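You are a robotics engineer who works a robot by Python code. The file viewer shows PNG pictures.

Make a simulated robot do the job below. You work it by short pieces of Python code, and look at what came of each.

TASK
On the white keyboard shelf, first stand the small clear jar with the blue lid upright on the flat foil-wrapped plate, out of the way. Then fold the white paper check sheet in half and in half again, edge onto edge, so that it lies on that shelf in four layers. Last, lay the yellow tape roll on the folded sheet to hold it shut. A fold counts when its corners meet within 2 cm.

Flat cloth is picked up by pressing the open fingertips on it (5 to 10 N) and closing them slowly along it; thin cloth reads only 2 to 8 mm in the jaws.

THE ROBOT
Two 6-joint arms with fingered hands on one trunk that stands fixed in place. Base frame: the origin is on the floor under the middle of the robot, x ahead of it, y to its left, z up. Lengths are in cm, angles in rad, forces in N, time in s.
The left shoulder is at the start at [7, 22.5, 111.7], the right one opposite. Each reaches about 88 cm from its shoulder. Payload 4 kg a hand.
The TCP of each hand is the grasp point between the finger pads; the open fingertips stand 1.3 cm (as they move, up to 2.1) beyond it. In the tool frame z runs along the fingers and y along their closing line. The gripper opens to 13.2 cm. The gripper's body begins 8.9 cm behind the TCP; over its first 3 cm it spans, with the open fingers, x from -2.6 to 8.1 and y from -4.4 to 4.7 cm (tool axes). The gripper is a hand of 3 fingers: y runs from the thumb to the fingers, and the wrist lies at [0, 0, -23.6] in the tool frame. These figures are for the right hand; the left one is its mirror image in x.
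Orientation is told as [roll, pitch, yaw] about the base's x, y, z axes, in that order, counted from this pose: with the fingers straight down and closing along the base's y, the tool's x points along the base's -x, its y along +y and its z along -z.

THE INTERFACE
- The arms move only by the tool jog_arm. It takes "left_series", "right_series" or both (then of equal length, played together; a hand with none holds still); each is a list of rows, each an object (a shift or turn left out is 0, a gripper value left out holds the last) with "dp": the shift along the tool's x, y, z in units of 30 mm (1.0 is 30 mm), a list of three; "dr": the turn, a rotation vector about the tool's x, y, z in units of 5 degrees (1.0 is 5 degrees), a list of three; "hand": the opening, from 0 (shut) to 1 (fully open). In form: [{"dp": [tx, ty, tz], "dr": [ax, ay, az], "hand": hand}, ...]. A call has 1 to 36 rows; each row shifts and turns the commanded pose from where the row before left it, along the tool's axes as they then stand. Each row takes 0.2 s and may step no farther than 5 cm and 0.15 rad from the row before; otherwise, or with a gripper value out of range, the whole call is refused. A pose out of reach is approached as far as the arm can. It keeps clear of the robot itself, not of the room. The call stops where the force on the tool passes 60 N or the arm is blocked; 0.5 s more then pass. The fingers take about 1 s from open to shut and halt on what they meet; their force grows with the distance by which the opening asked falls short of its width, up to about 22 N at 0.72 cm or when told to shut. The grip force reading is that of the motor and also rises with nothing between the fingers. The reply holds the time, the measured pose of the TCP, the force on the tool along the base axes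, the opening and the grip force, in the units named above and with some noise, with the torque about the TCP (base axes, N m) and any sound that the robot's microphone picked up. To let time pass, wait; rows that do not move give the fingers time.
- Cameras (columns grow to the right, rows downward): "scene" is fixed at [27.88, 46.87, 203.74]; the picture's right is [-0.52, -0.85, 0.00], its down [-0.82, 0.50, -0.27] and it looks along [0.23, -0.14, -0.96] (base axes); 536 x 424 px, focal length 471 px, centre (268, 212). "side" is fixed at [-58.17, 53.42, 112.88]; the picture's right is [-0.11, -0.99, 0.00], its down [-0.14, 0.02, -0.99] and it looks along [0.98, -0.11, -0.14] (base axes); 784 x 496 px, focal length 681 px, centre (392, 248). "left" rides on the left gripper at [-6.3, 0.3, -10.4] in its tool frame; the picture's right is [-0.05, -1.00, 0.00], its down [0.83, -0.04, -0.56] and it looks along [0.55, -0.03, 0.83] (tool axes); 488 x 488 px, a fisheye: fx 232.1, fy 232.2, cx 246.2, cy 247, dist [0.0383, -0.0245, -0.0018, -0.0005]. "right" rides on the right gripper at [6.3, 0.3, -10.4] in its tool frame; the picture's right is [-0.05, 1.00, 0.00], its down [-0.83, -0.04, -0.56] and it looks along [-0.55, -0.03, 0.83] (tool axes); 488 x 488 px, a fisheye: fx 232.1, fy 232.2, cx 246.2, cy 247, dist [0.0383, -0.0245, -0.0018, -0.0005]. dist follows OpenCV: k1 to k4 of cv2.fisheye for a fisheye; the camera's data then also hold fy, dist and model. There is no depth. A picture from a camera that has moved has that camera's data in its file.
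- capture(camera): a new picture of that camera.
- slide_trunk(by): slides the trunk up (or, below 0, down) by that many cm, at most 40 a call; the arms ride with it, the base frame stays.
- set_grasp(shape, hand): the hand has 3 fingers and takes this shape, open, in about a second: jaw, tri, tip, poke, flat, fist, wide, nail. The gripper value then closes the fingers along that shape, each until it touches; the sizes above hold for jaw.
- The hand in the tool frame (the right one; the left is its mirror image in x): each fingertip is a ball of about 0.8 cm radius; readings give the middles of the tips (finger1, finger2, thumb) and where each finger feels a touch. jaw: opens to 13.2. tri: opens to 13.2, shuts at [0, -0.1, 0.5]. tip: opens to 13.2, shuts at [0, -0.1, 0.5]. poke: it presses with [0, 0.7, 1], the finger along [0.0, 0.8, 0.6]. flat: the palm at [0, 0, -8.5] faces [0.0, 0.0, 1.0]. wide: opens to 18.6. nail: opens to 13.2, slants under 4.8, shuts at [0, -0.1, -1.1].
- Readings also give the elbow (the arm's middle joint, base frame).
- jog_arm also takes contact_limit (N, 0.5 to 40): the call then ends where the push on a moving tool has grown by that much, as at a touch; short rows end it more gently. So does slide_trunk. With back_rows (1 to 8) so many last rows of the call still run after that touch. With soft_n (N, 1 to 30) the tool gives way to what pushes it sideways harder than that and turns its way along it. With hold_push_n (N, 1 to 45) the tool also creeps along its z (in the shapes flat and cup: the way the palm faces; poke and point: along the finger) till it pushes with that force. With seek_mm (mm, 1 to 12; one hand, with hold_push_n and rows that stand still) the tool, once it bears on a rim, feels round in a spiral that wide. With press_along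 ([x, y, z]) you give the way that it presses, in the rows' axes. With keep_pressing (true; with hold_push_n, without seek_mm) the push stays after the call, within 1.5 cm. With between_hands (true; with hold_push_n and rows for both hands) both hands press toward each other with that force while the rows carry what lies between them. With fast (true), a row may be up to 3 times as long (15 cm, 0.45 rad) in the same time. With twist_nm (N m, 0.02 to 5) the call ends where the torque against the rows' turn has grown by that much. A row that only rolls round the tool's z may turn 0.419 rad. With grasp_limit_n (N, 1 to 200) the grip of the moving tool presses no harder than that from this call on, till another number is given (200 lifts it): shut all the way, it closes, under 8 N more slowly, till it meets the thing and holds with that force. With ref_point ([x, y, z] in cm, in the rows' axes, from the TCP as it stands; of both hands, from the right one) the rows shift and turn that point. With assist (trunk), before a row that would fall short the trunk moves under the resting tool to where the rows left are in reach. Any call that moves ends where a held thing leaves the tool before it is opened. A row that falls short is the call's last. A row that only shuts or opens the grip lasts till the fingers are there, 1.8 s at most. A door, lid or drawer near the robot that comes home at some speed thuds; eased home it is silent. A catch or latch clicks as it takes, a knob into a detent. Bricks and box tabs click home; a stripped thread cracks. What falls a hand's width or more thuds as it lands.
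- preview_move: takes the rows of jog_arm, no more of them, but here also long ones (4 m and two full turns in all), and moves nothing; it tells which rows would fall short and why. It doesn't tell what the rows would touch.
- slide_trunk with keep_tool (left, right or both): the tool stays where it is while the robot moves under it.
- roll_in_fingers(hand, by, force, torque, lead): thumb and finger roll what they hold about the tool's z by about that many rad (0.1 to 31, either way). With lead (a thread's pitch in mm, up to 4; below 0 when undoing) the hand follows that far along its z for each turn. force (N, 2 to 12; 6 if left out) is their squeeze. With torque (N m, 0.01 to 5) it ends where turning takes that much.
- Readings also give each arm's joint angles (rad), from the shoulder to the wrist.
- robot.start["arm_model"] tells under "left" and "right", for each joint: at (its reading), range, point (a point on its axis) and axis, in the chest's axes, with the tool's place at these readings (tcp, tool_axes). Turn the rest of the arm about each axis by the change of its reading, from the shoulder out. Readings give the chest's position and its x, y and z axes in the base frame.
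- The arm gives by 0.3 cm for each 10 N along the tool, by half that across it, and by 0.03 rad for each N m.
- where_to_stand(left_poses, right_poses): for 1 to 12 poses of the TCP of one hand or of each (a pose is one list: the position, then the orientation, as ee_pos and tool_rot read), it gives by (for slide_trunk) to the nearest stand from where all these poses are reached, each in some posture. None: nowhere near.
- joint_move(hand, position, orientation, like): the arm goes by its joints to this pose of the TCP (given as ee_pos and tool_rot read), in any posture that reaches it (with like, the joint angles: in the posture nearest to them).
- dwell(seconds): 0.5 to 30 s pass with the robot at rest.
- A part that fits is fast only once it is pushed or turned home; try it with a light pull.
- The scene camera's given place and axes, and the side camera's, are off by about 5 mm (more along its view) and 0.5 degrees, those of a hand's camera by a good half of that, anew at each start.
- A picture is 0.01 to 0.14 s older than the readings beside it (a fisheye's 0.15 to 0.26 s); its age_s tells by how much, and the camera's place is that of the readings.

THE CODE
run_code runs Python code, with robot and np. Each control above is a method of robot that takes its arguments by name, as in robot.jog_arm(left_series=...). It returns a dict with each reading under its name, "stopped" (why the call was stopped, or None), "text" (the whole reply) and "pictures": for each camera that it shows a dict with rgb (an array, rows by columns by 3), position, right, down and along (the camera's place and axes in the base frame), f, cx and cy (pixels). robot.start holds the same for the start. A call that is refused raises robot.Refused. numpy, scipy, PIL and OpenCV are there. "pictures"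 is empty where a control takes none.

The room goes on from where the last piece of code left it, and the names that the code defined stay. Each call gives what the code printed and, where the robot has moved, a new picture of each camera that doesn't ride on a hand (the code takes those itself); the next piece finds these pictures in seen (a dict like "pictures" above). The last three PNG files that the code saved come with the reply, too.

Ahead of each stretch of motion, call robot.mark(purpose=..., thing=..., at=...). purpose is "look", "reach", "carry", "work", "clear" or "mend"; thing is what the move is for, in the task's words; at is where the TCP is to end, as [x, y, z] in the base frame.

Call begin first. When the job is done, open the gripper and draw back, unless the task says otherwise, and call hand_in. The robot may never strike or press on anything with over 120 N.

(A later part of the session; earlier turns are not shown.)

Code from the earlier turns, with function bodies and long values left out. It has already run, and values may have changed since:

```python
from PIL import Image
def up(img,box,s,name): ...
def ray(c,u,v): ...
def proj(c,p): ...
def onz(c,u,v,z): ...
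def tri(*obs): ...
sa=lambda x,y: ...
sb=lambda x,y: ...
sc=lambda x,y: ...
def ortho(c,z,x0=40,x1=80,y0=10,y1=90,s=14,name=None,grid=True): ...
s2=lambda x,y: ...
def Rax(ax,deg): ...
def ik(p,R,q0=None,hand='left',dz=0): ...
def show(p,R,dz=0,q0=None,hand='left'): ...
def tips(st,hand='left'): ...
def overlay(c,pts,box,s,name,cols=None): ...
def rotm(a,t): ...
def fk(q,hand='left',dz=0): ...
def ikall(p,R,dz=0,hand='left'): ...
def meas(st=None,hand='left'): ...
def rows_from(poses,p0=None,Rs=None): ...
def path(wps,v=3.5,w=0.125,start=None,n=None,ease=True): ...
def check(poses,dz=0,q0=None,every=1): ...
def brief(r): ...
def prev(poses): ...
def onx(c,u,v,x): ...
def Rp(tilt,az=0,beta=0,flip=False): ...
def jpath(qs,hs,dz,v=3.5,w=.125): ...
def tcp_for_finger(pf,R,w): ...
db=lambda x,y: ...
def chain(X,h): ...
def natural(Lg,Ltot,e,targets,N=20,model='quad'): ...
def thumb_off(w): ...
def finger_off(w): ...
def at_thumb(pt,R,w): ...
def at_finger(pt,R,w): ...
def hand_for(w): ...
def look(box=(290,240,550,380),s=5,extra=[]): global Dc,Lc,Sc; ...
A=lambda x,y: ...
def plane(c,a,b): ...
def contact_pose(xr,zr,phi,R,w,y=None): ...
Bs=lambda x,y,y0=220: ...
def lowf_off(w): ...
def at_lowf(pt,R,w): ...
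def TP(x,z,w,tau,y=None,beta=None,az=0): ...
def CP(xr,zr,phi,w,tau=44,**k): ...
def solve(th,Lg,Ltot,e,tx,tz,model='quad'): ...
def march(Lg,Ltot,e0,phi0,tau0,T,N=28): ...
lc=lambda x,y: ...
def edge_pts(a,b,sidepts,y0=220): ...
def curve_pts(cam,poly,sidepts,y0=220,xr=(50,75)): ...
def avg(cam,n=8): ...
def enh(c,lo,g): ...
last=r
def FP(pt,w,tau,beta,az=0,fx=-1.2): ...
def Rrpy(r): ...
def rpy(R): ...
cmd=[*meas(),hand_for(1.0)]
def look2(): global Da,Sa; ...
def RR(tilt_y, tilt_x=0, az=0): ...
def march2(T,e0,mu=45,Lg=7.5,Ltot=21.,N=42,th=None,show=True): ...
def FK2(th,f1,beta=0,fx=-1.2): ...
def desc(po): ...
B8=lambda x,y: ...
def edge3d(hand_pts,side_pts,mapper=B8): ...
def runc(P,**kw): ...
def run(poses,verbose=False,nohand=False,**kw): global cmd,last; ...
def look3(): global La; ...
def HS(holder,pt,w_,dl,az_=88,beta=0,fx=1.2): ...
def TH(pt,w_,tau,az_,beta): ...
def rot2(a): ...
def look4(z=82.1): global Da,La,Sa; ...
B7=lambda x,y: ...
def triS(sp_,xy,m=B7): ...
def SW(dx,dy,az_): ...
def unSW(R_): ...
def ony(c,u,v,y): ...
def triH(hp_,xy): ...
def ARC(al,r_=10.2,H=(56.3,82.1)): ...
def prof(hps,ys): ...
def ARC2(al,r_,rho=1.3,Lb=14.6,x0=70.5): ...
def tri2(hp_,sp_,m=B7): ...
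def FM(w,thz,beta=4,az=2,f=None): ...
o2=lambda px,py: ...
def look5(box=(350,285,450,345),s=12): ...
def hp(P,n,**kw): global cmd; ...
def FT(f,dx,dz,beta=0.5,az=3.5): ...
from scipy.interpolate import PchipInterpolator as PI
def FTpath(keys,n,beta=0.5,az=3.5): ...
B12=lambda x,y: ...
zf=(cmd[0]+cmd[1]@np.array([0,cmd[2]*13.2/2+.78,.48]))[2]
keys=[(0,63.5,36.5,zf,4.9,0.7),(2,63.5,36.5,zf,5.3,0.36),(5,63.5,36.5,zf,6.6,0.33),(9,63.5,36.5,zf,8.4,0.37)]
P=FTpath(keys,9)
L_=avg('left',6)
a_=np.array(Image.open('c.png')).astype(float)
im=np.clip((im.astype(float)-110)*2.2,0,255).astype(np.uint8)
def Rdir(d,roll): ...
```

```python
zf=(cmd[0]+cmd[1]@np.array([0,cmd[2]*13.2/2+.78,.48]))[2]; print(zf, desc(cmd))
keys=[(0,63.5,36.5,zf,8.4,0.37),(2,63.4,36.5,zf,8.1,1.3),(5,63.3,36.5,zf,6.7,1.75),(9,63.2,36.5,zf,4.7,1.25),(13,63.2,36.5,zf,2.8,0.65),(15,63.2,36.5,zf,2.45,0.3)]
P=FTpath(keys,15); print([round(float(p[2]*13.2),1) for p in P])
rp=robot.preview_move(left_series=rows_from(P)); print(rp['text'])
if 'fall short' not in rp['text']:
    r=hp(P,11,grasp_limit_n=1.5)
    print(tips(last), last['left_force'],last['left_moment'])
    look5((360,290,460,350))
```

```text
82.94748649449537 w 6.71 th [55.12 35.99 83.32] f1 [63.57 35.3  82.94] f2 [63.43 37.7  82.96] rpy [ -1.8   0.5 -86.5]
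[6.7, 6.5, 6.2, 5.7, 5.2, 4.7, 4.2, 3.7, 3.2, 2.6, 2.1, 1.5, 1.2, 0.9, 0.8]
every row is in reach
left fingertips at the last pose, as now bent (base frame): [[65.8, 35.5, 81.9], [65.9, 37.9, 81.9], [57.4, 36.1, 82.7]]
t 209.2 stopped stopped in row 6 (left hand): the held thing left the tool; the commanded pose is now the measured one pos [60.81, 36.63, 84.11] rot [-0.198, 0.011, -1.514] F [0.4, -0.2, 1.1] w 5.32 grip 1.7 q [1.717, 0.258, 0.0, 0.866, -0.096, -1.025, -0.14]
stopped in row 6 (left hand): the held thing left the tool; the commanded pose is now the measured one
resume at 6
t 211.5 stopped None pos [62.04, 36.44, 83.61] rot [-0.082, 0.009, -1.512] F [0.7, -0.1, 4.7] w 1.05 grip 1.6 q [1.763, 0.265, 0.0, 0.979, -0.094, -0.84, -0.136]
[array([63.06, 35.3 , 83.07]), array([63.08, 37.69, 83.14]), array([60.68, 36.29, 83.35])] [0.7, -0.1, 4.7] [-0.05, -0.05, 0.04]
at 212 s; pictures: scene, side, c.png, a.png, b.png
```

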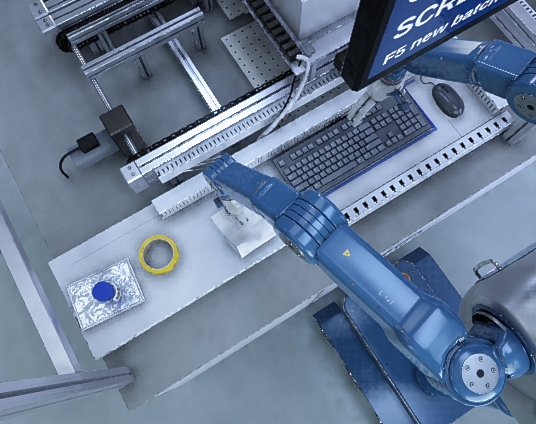

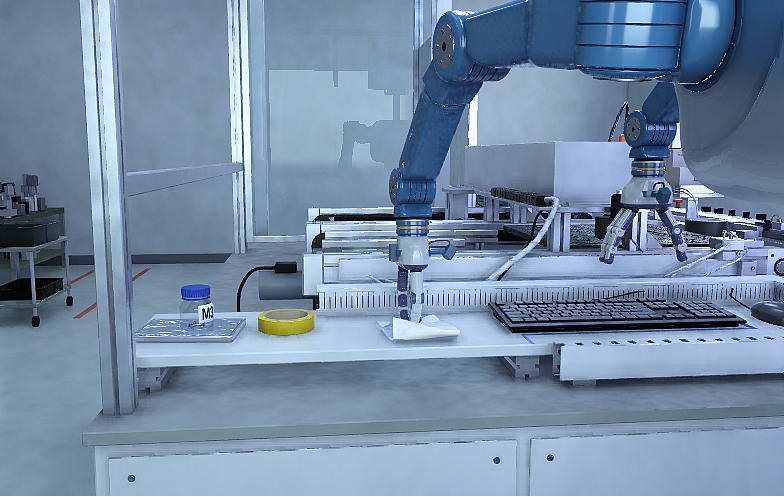

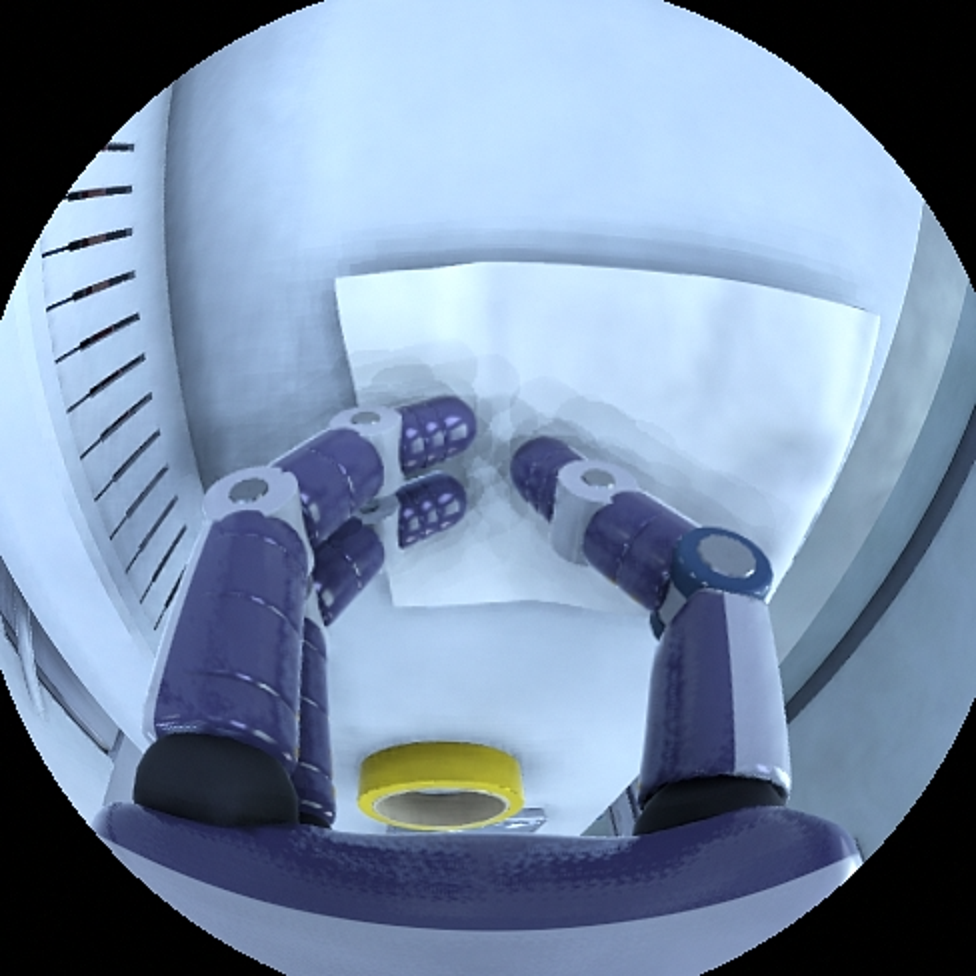

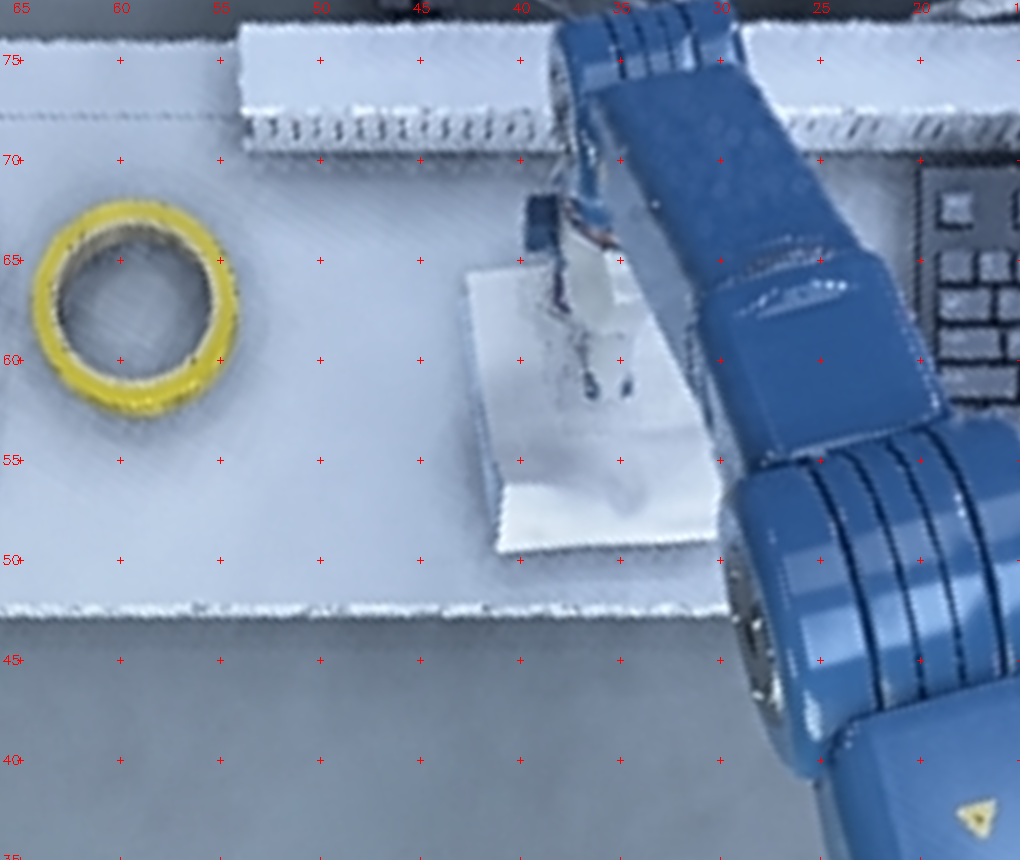

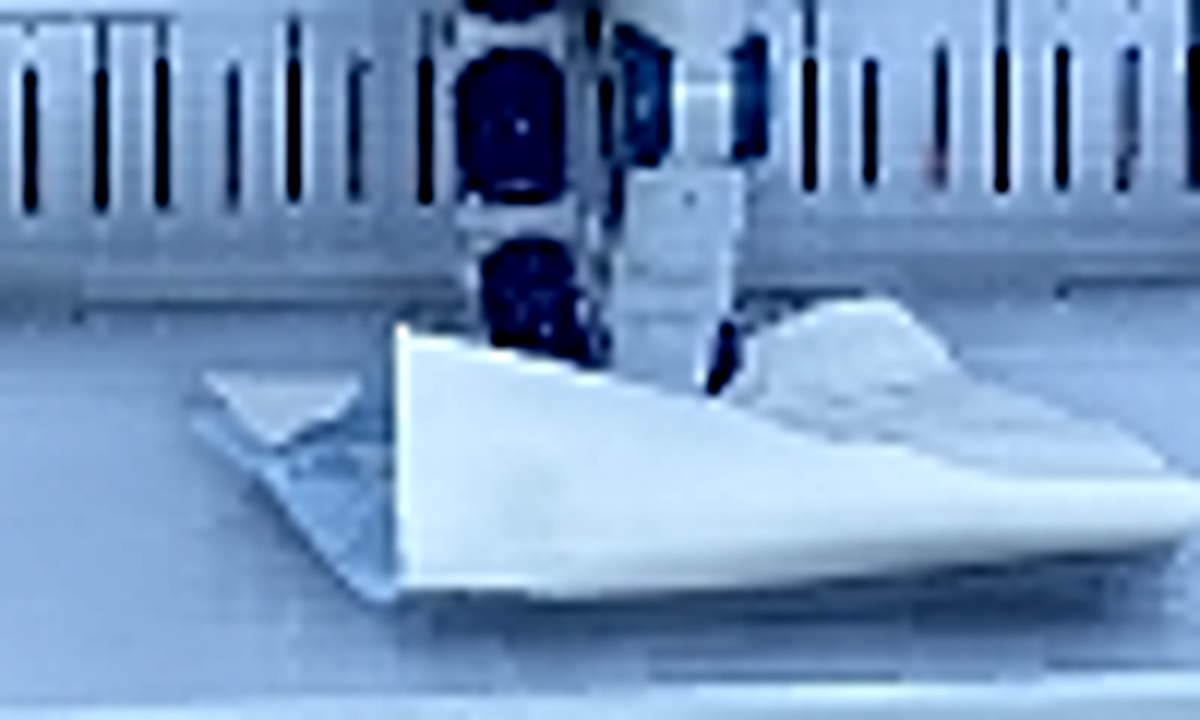

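```python
print('flap far right',tri2((335,278),(880,298),B12))
print('flap far left',triS((203,374),o2(466,274),B12),tri2((395,606),(203,374),B12))
print('base far left on shelf', onz(*B12(190,413),81.75)+[0,.2,.3])
print('fold right',triH((880,317),o2(722,539)))
print('fold left',triS((399,585),o2(498,553),B12))
print('peak left',triS((400,325),o2(502,484),B12))
L_=avg('left',6)
ortho(L_,82.3,47,70,26,48,44,'c.png'); a_=np.array(Image.open('c.png')).astype(float); Image.fromarray(np.clip((a_-110)*1.9,0,255).astype(np.uint8)).save('c.png')
im=ortho(avg('scene',8),82.1,47,70,26,48,44); im=np.clip((im.astype(float)-110)*2.2,0,255).astype(np.uint8); Image.fromarray(im).save('a.png')
overlay(avg('side',8),[],(372,300,466,348),14,'b.png'); a_=np.array(Image.open('b.png')).astype(float); Image.fromarray(np.clip((a_-100)*1.9,0,255).astype(np.uint8)).save('b.png')
```

```text
flap far right (array([66.03, 31.57, 82.96]), np.float64(0.06))
flap far left (array([64.39, 42.71, 82.46]), np.float64(0.22)) (array([64.69, 42.58, 82.51]), np.float64(0.16))
base far left on shelf [63.61 42.77 82.05]
fold right (array([50.97, 29.89, 83.51]), np.float64(0.21))
fold left (array([50.4 , 41.14, 82.92]), np.float64(0.07))
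peak left (array([53.19, 41.09, 85.89]), np.float64(0.35))
at 212 s; pictures: c.png, a.png, b.png
```

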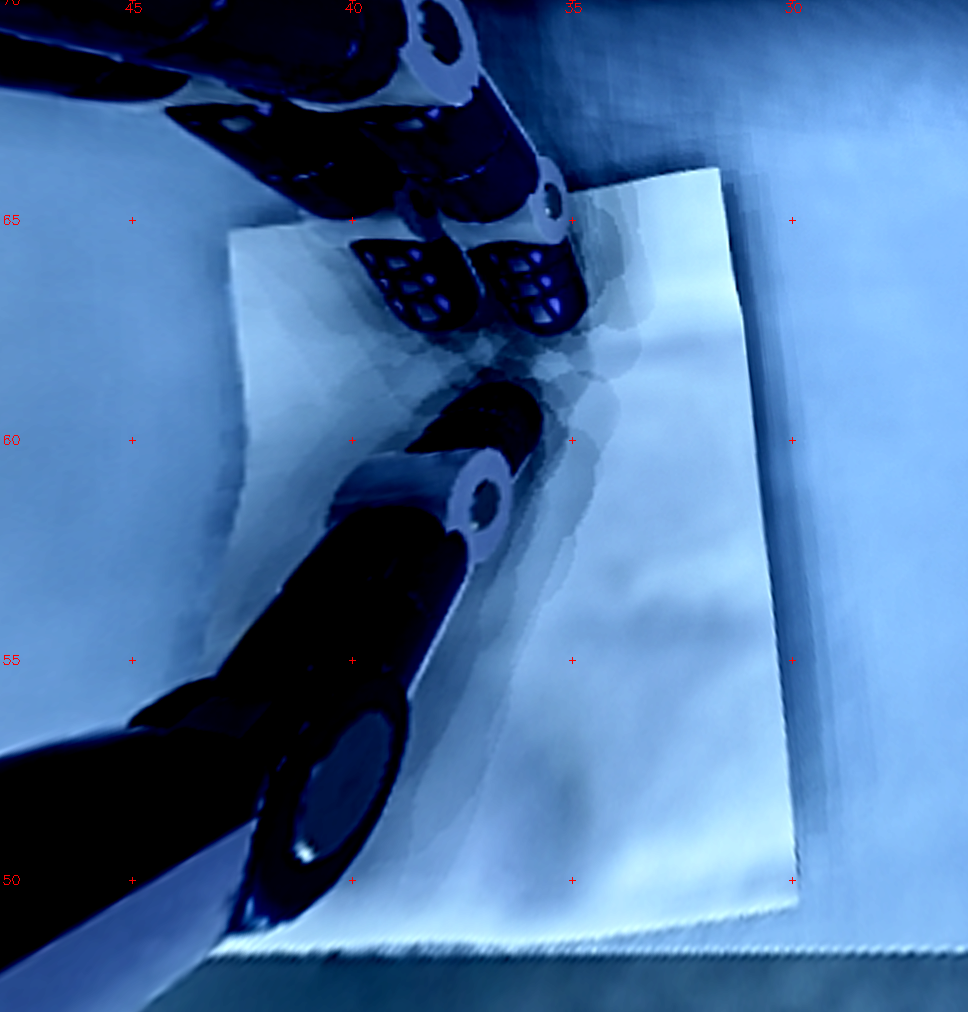

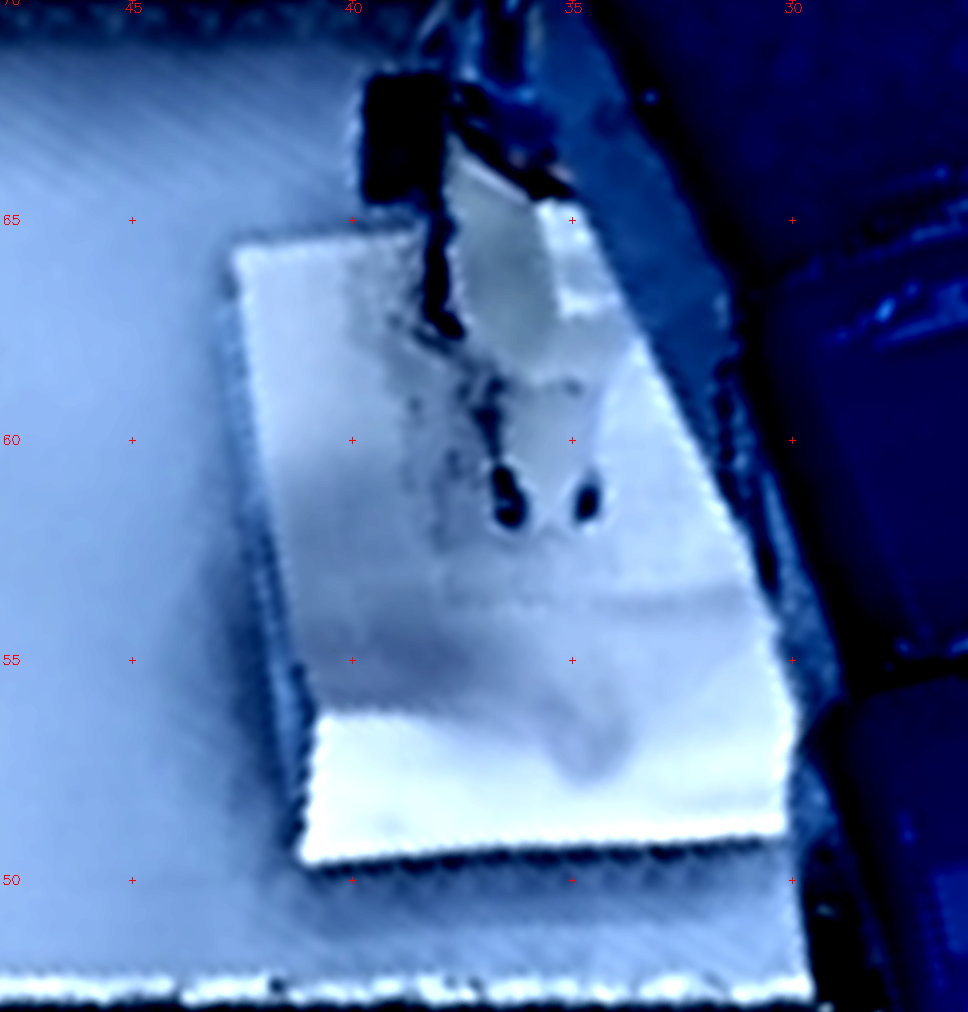

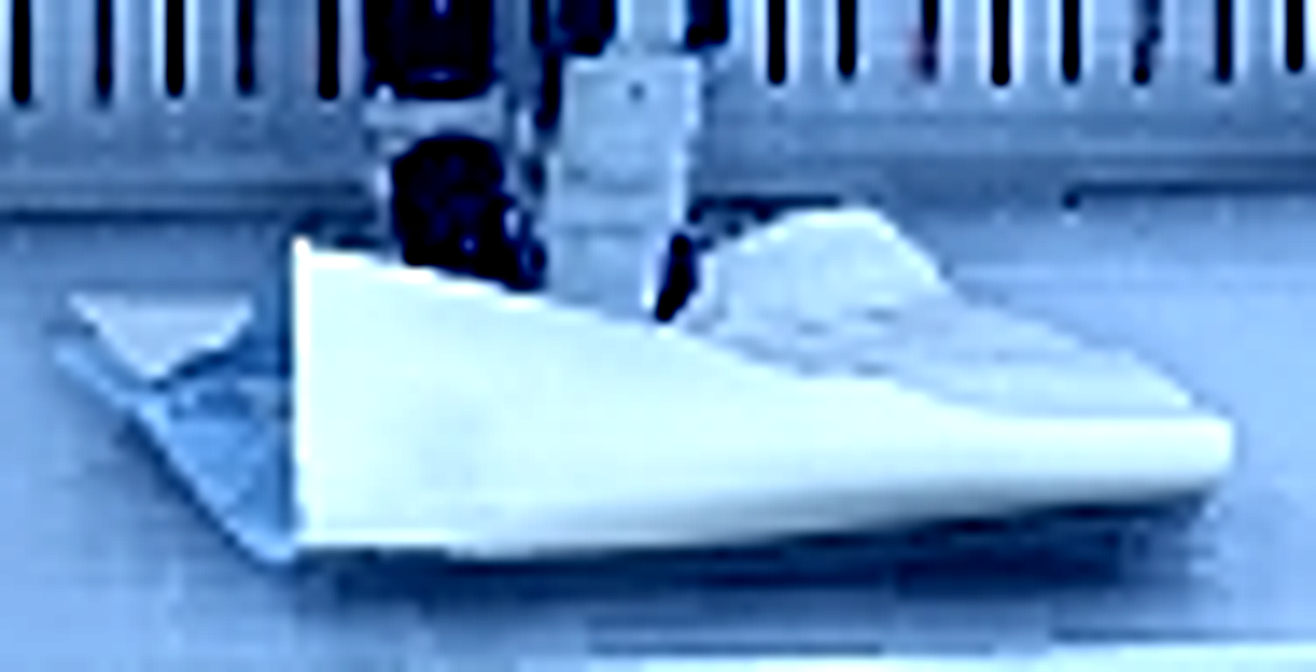

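```python
print(desc(cmd))
f1c=cmd[0]+cmd[1]@np.array([-1.2,cmd[2]*13.2/2+.78,.48]); print(f1c)
def STK(keys,n):
    """keys: t, f1x,f1y,f1z, dx, dl, world track angle, beta"""
    k=np.array(keys,float); f=PI(k[:,0],k[:,1:]); out=[]
    for v in f(np.linspace(k[0,0],k[-1,0],n+1)[1:]):
        out.append(HS('f',v[:3],v[3]-1.7,v[4],-v[5]+np.degrees(np.arctan(1.2/v[3])),v[6],fx=-1.2))
    return out
z_=f1c[2]
keys=[(0,*f1c,2.47,.3,22.6,.5),(3,f1c[0],f1c[1],z_,2.8,.2,22.4,6),(7,f1c[0]+.3,f1c[1],z_,4.9,.23,21.6,9),(12,f1c[0]+.7,f1c[1],z_,7.6,.28,20.4,9)]
P=STK(keys,12)
for p in P[::3]+P[-1:]: print(desc(p))
rp=robot.preview_move(left_series=rows_from(P)); print(rp['text'])
if 'fall short' not in rp['text']:
    r=hp(P,10,grasp_limit_n=1)
    print(tips(last), last['left_force'],last['left_moment'])
    look5((365,290,465,350))
B12=lambda x,y:(Dc,365+x/12-.5,290+y/12-.5)
```

```text
w 0.77 th [60.75 36.35 83.34] f1 [63.27 35.3  83.03] f2 [63.13 37.7  83.05] rpy [ -4.7   0.5 -86.5]
[63.27 35.3  83.03]
w 0.82 th [60.71 36.37 83.3 ] f1 [63.27 35.3  83.05] f2 [63.15 37.7  83.16] rpy [ -2.2   2.7 -87.2]
w 1.43 th [60.2  36.55 83.25] f1 [63.3  35.3  83.05] f2 [63.35 37.68 83.34] rpy [  0.8   7.1 -91.2]
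w 3.20 th [58.87 37.13 83.28] f1 [63.57 35.3  83.05] f2 [63.89 37.65 83.42] rpy [  0.7   9.  -97.7]
w 4.81 th [57.62 37.63 83.3 ] f1 [63.81 35.3  83.05] f2 [64.24 37.63 83.42] rpy [   0.3    9.  -100.4]
w 5.90 th [56.75 37.95 83.33] f1 [63.97 35.3  83.05] f2 [64.44 37.62 83.42] rpy [   0.     9.  -101.4]
every row is in reach
left fingertips at the last pose, as now bent (base frame): [[61.0, 35.7, 82.7], [61.6, 38.0, 83.0], [58.9, 37.3, 82.8]]
t 214.5 stopped None pos [60.22, 36.72, 83.49] rot [0.009, 0.152, -1.767] F [1.2, -0.5, 9.3] w 5.99 grip 0.8 q [1.892, 0.251, 0.0, 1.3, -0.422, -0.529, -0.079]
[array([63.98, 34.89, 82.96]), array([63.64, 37.33, 83.22]), array([56.18, 37.53, 83.08])] [1.2, -0.5, 9.3] [-0.14, -0.25, 0.01]
at 214 s; pictures: scene, side, c.png, a.png, b.png
```

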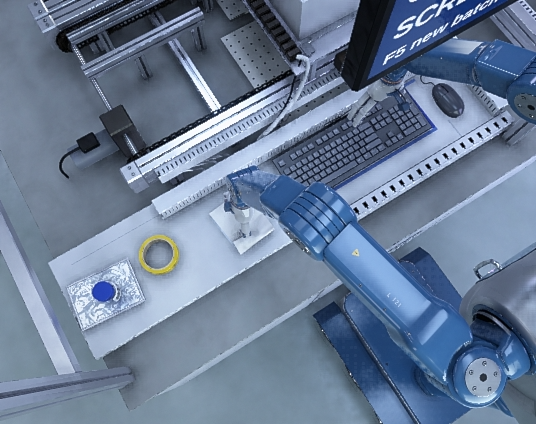

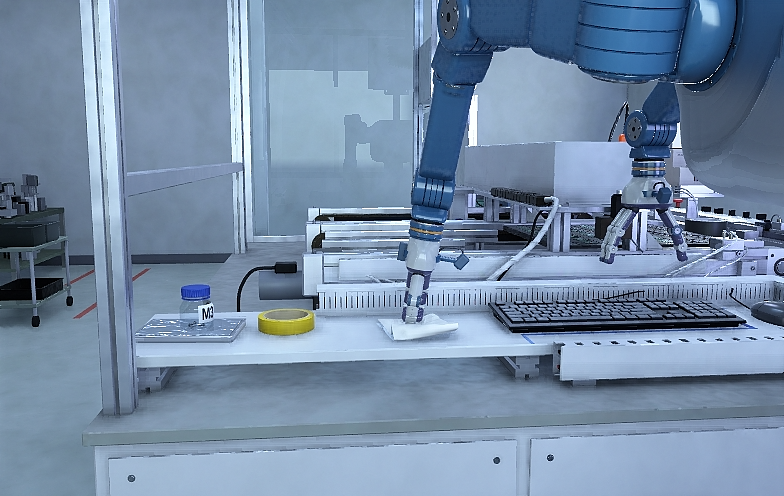

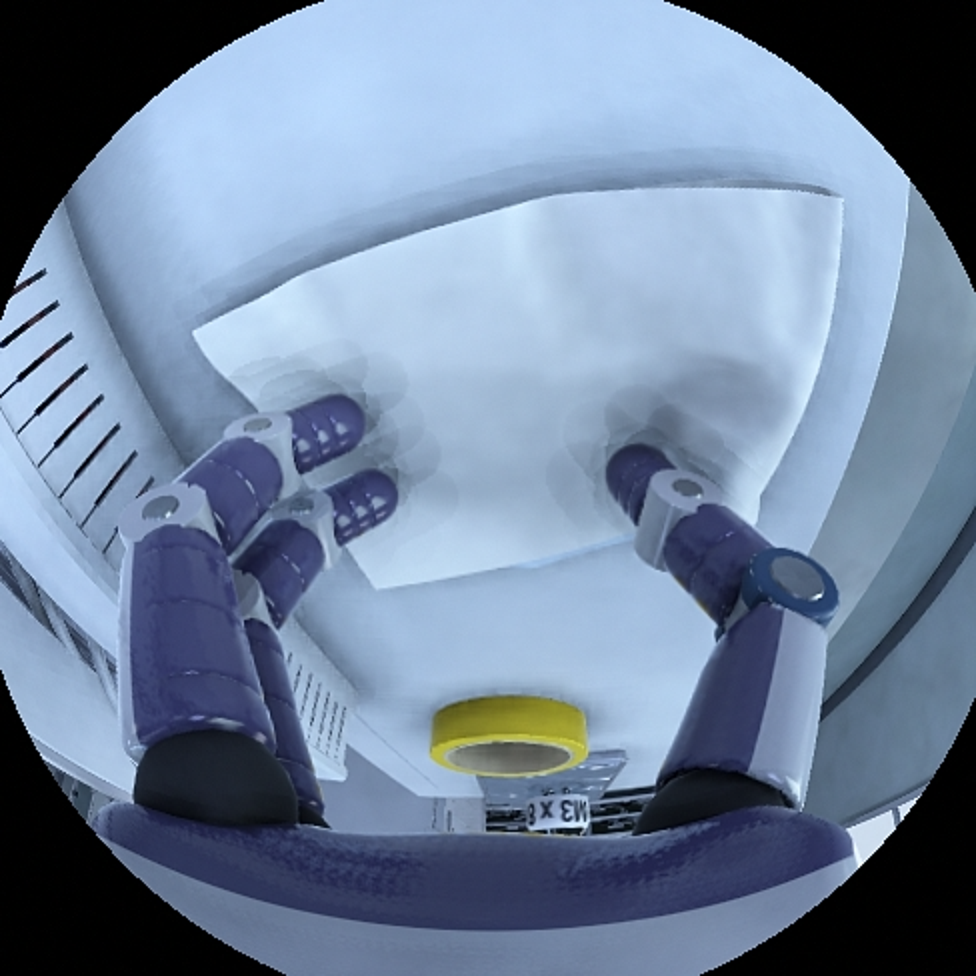

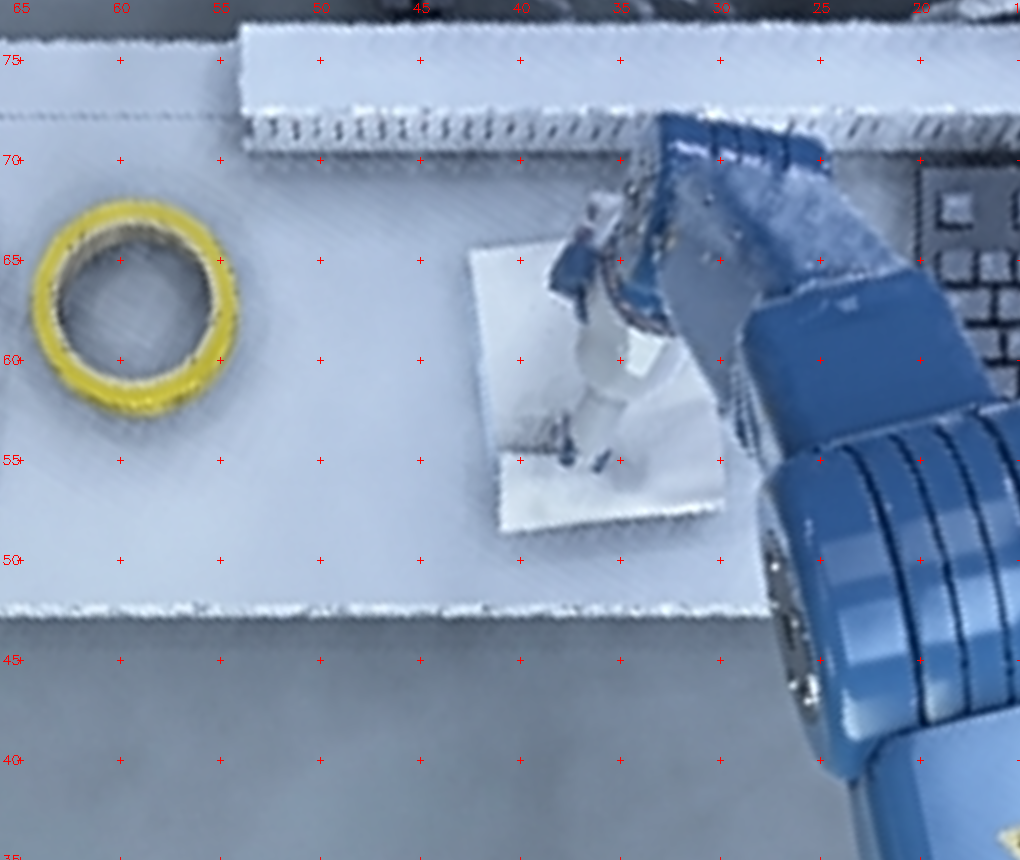

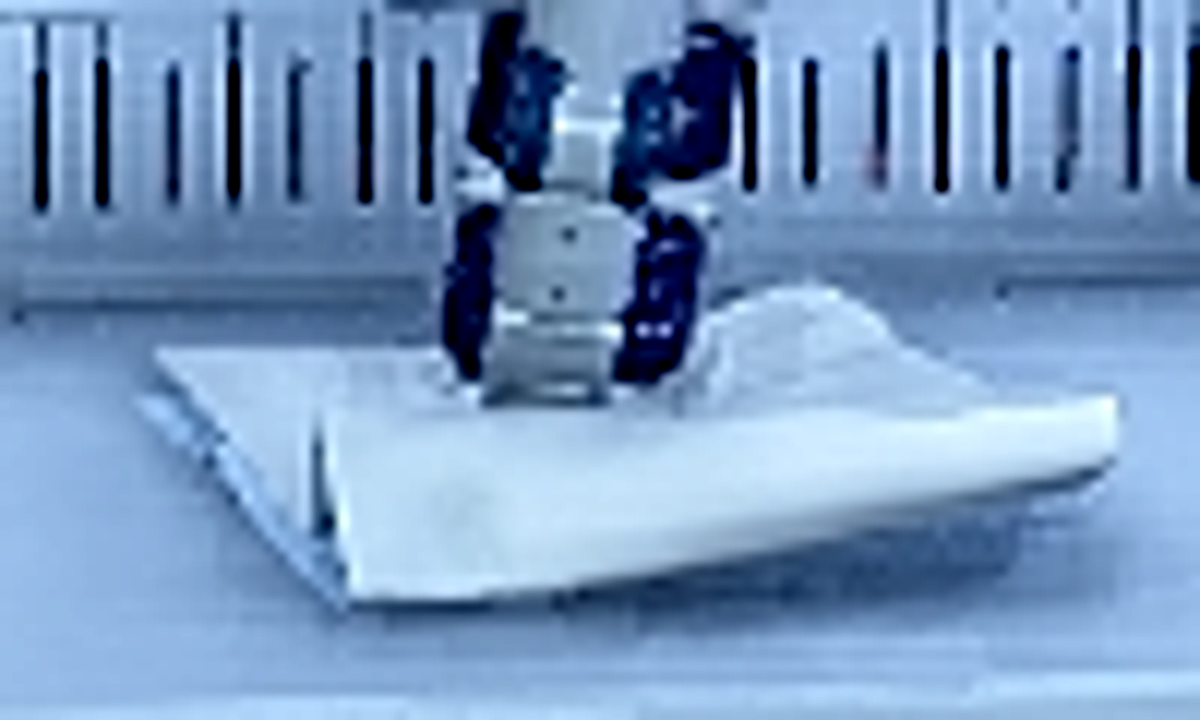

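```python
f1c=cmd[0]+cmd[1]@np.array([-1.2,cmd[2]*13.2/2+.78,.48]); print(f1c)
keys=[(0,*f1c,7.6,.28,20.4,9),(6,f1c[0]+.1,f1c[1],f1c[2],10.2,.32,22.6,9)]
P=STK(keys,6)
r=hp(P,10,grasp_limit_n=1)
print(tips(last), last['left_force'],last['left_moment'])
look5((365,290,465,350))
```

```text
[63.97 35.3  82.83]
t 216.2 stopped None pos [59.2, 37.38, 83.73] rot [0.014, 0.152, -1.848] F [0.1, 0.1, 11.0] w 8.16 grip 0.2 q [1.92, 0.281, 0.0, 1.365, -0.475, -0.48, -0.131]
[array([63.18, 35.06, 83.06]), array([64.27, 37.24, 83.49]), array([54.25, 38.89, 83.27])] [0.1, 0.1, 11.0] [-0.21, -0.35, -0.02]
at 216 s; pictures: scene, side, c.png, a.png, b.png
```

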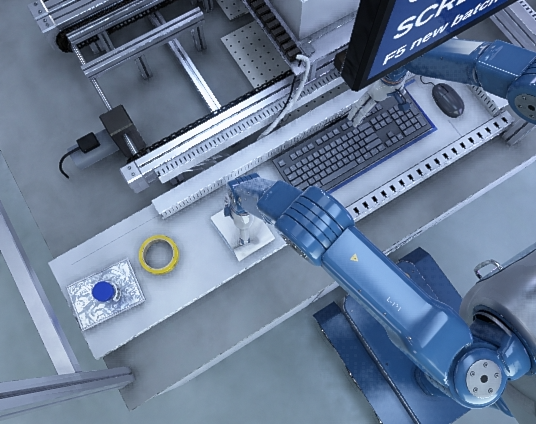

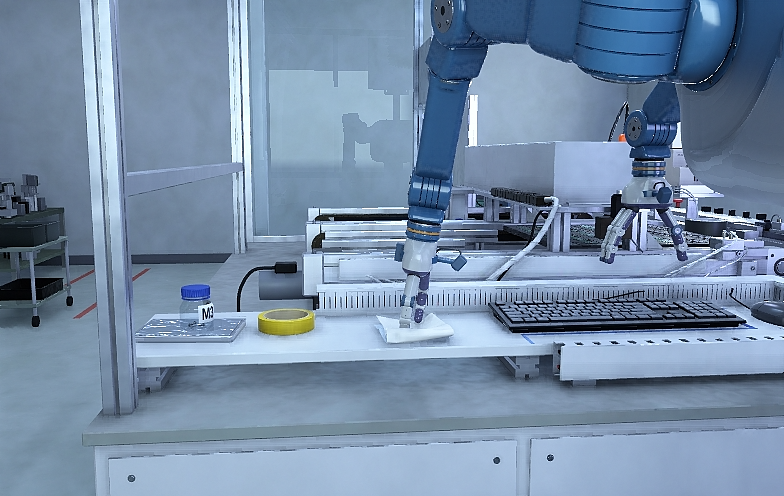

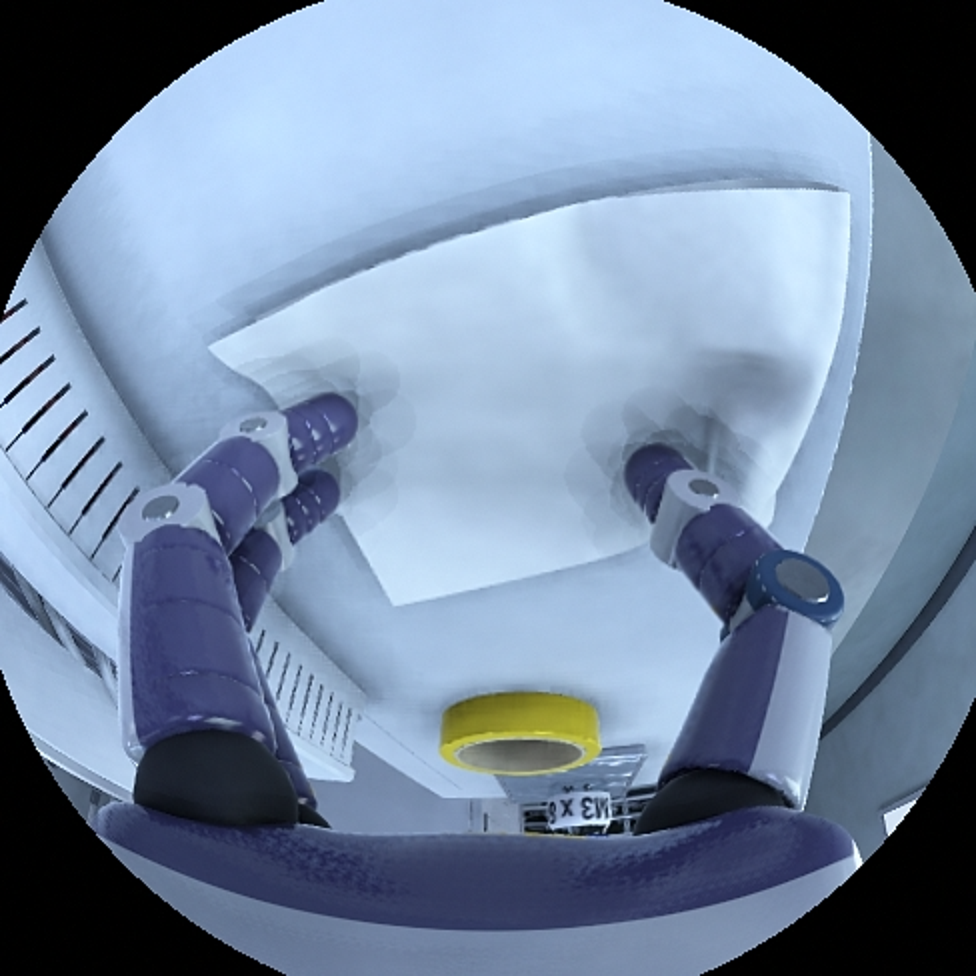

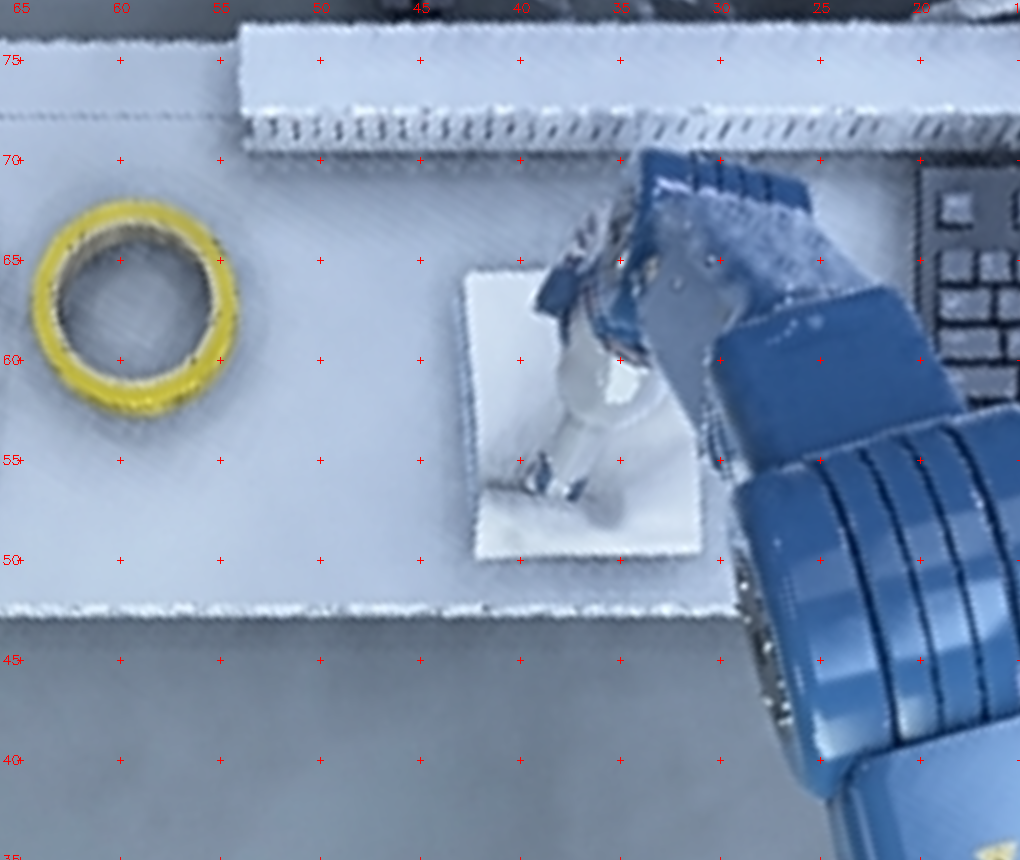

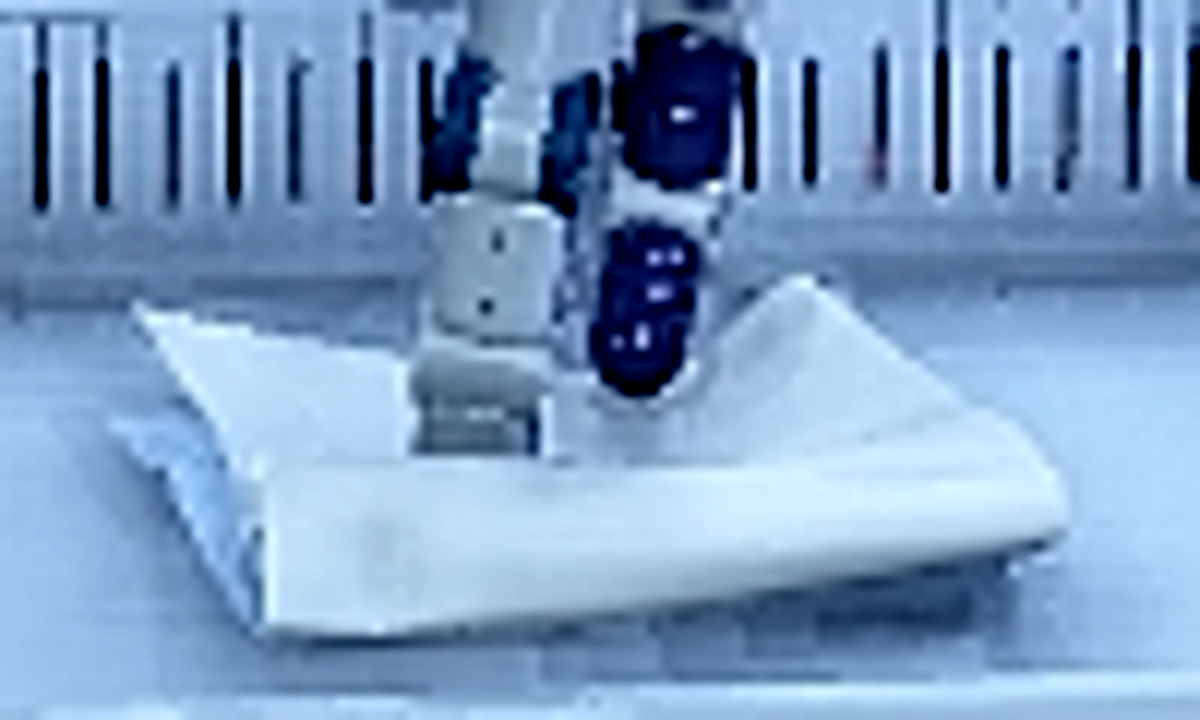

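```python
print('flap far right',tri2((208,347),(803,276),B12))
print('flap far left',triS((132,302),o2(466,273),B12),tri2((393,606),(132,302),B12))
print('base far left on shelf', onz(*B12(108,425),81.75)+[0,.2,.3])
print('fold right',triH((849,192),o2(699,551)))
print('fold left',triS((265,630),o2(477,558),B12))
print('peak left',triS((264,472),o2(480,490),B12))
L_=avg('left',6)
ortho(L_,82.3,47,70,26,48,44,'c.png'); a_=np.array(Image.open('c.png')).astype(float); Image.fromarray(np.clip((a_-110)*1.9,0,255).astype(np.uint8)).save('c.png')
im=ortho(avg('scene',8),82.1,47,70,26,48,44); im=np.clip((im.astype(float)-110)*2.2,0,255).astype(np.uint8); Image.fromarray(im).save('a.png')
overlay(avg('side',8),[],(368,305,418,348),24,'b.png'); a_=np.array(Image.open('b.png')).astype(float); Image.fromarray(np.clip((a_-100)*1.7,0,255).astype(np.uint8)).save('b.png')
```

```text
flap far right (array([65.15, 32.05, 83.54]), np.float64(0.02))
flap far left (array([64.08, 42.76, 83.68]), np.float64(0.06)) (array([64.2 , 42.7 , 83.68]), np.float64(0.03))
base far left on shelf [62.91 43.17 82.05]
fold right (array([50.27, 31.17, 83.98]), np.float64(0.13))
fold left (array([50.26, 42.16, 82.36]), np.float64(0.05))
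peak left (array([53.35, 42.07, 83.77]), np.float64(0.27))
at 216 s; pictures: c.png, a.png, b.png
```

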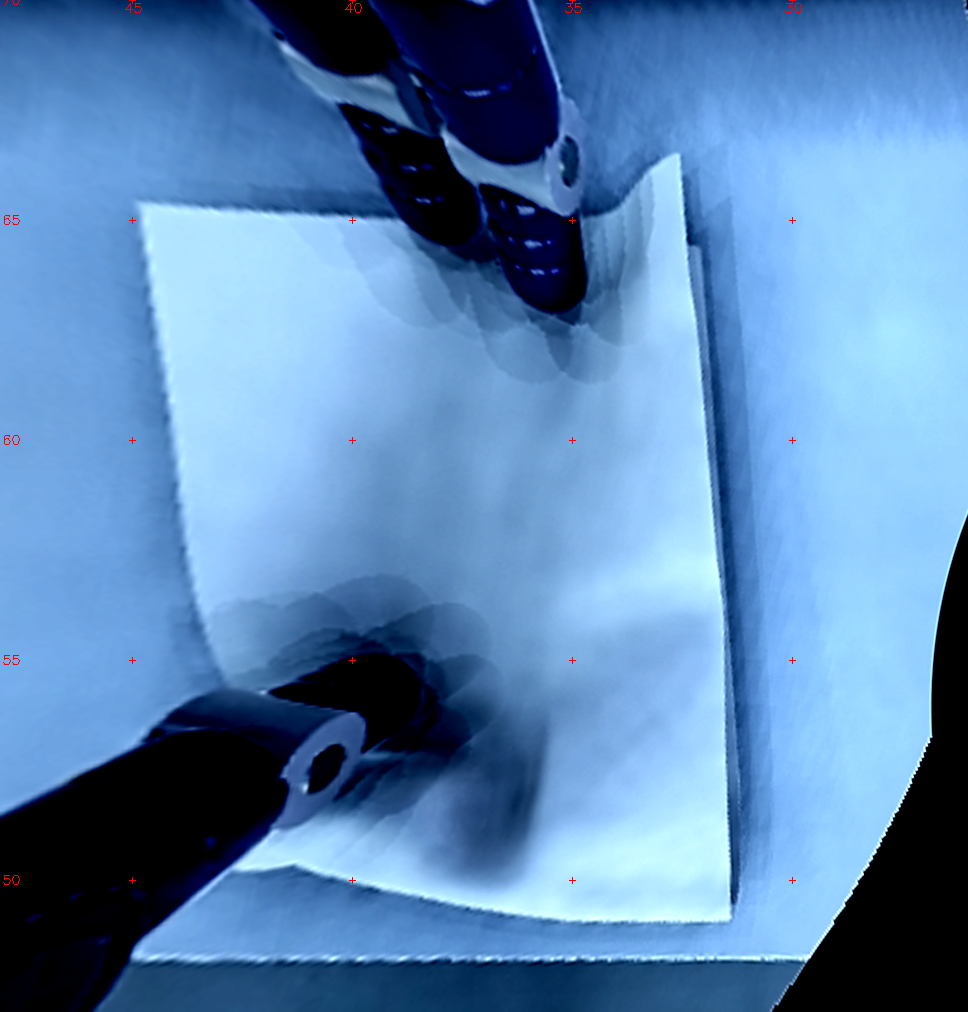

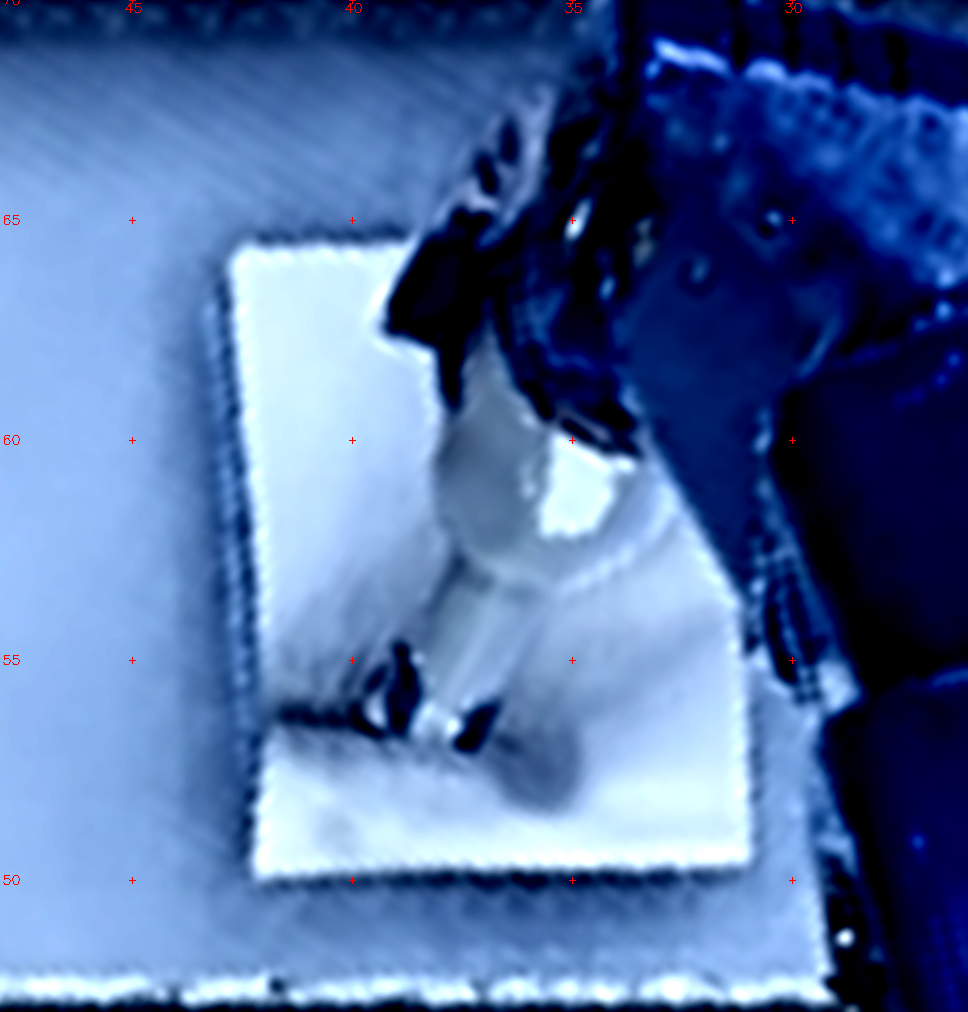

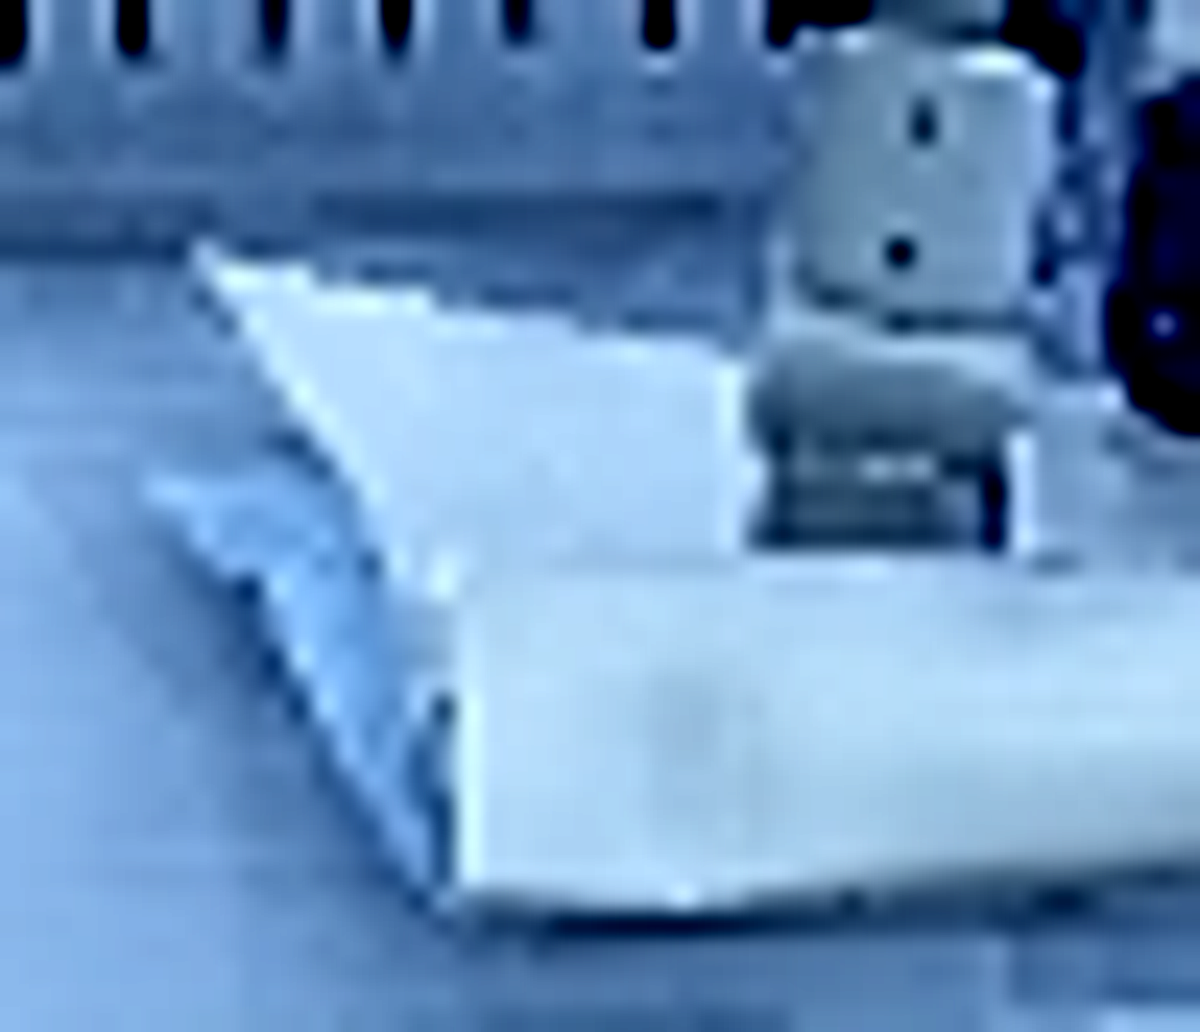

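```python
f1c=cmd[0]+cmd[1]@np.array([-1.2,cmd[2]*13.2/2+.78,.48]); print(f1c)
keys=[(0,*f1c,10.2,.32,22.6,9),(1.5,f1c[0],f1c[1],f1c[2],10.3,.34,22.6,9),(6,f1c[0]+.9,f1c[1],f1c[2],11.6,.4,22.6,9)]
P=STK(keys,6)
r=hp(P,13,grasp_limit_n=1)
print(tips(last), last['left_force'],last['left_moment'],last['left_fingertips'])
look5((365,295,465,355))
B12=lambda x,y:(Dc,365+x/12-.5,295+y/12-.5)
```

```text
[64.07 35.3  83.05]
t 217.8 stopped None pos [59.37, 37.57, 83.37] rot [-0.003, 0.148, -1.863] F [-2.5, -2.2, 14.0] w 9.87 grip 0.8 q [1.899, 0.281, 0.0, 1.33, -0.449, -0.508, -0.171]
[array([65.6 , 34.49, 82.85]), array([64.43, 37.37, 83.04]), array([54.08, 39.28, 83.08])] [-2.5, -2.2, 14.0] [-0.22, -0.17, -0.14] [[-1.22, 6.85, 0.32], [1.2, 4.91, 0.5], [0.07, -5.56, 0.32]]
at 218 s; pictures: scene, side, c.png, a.png, b.png
```

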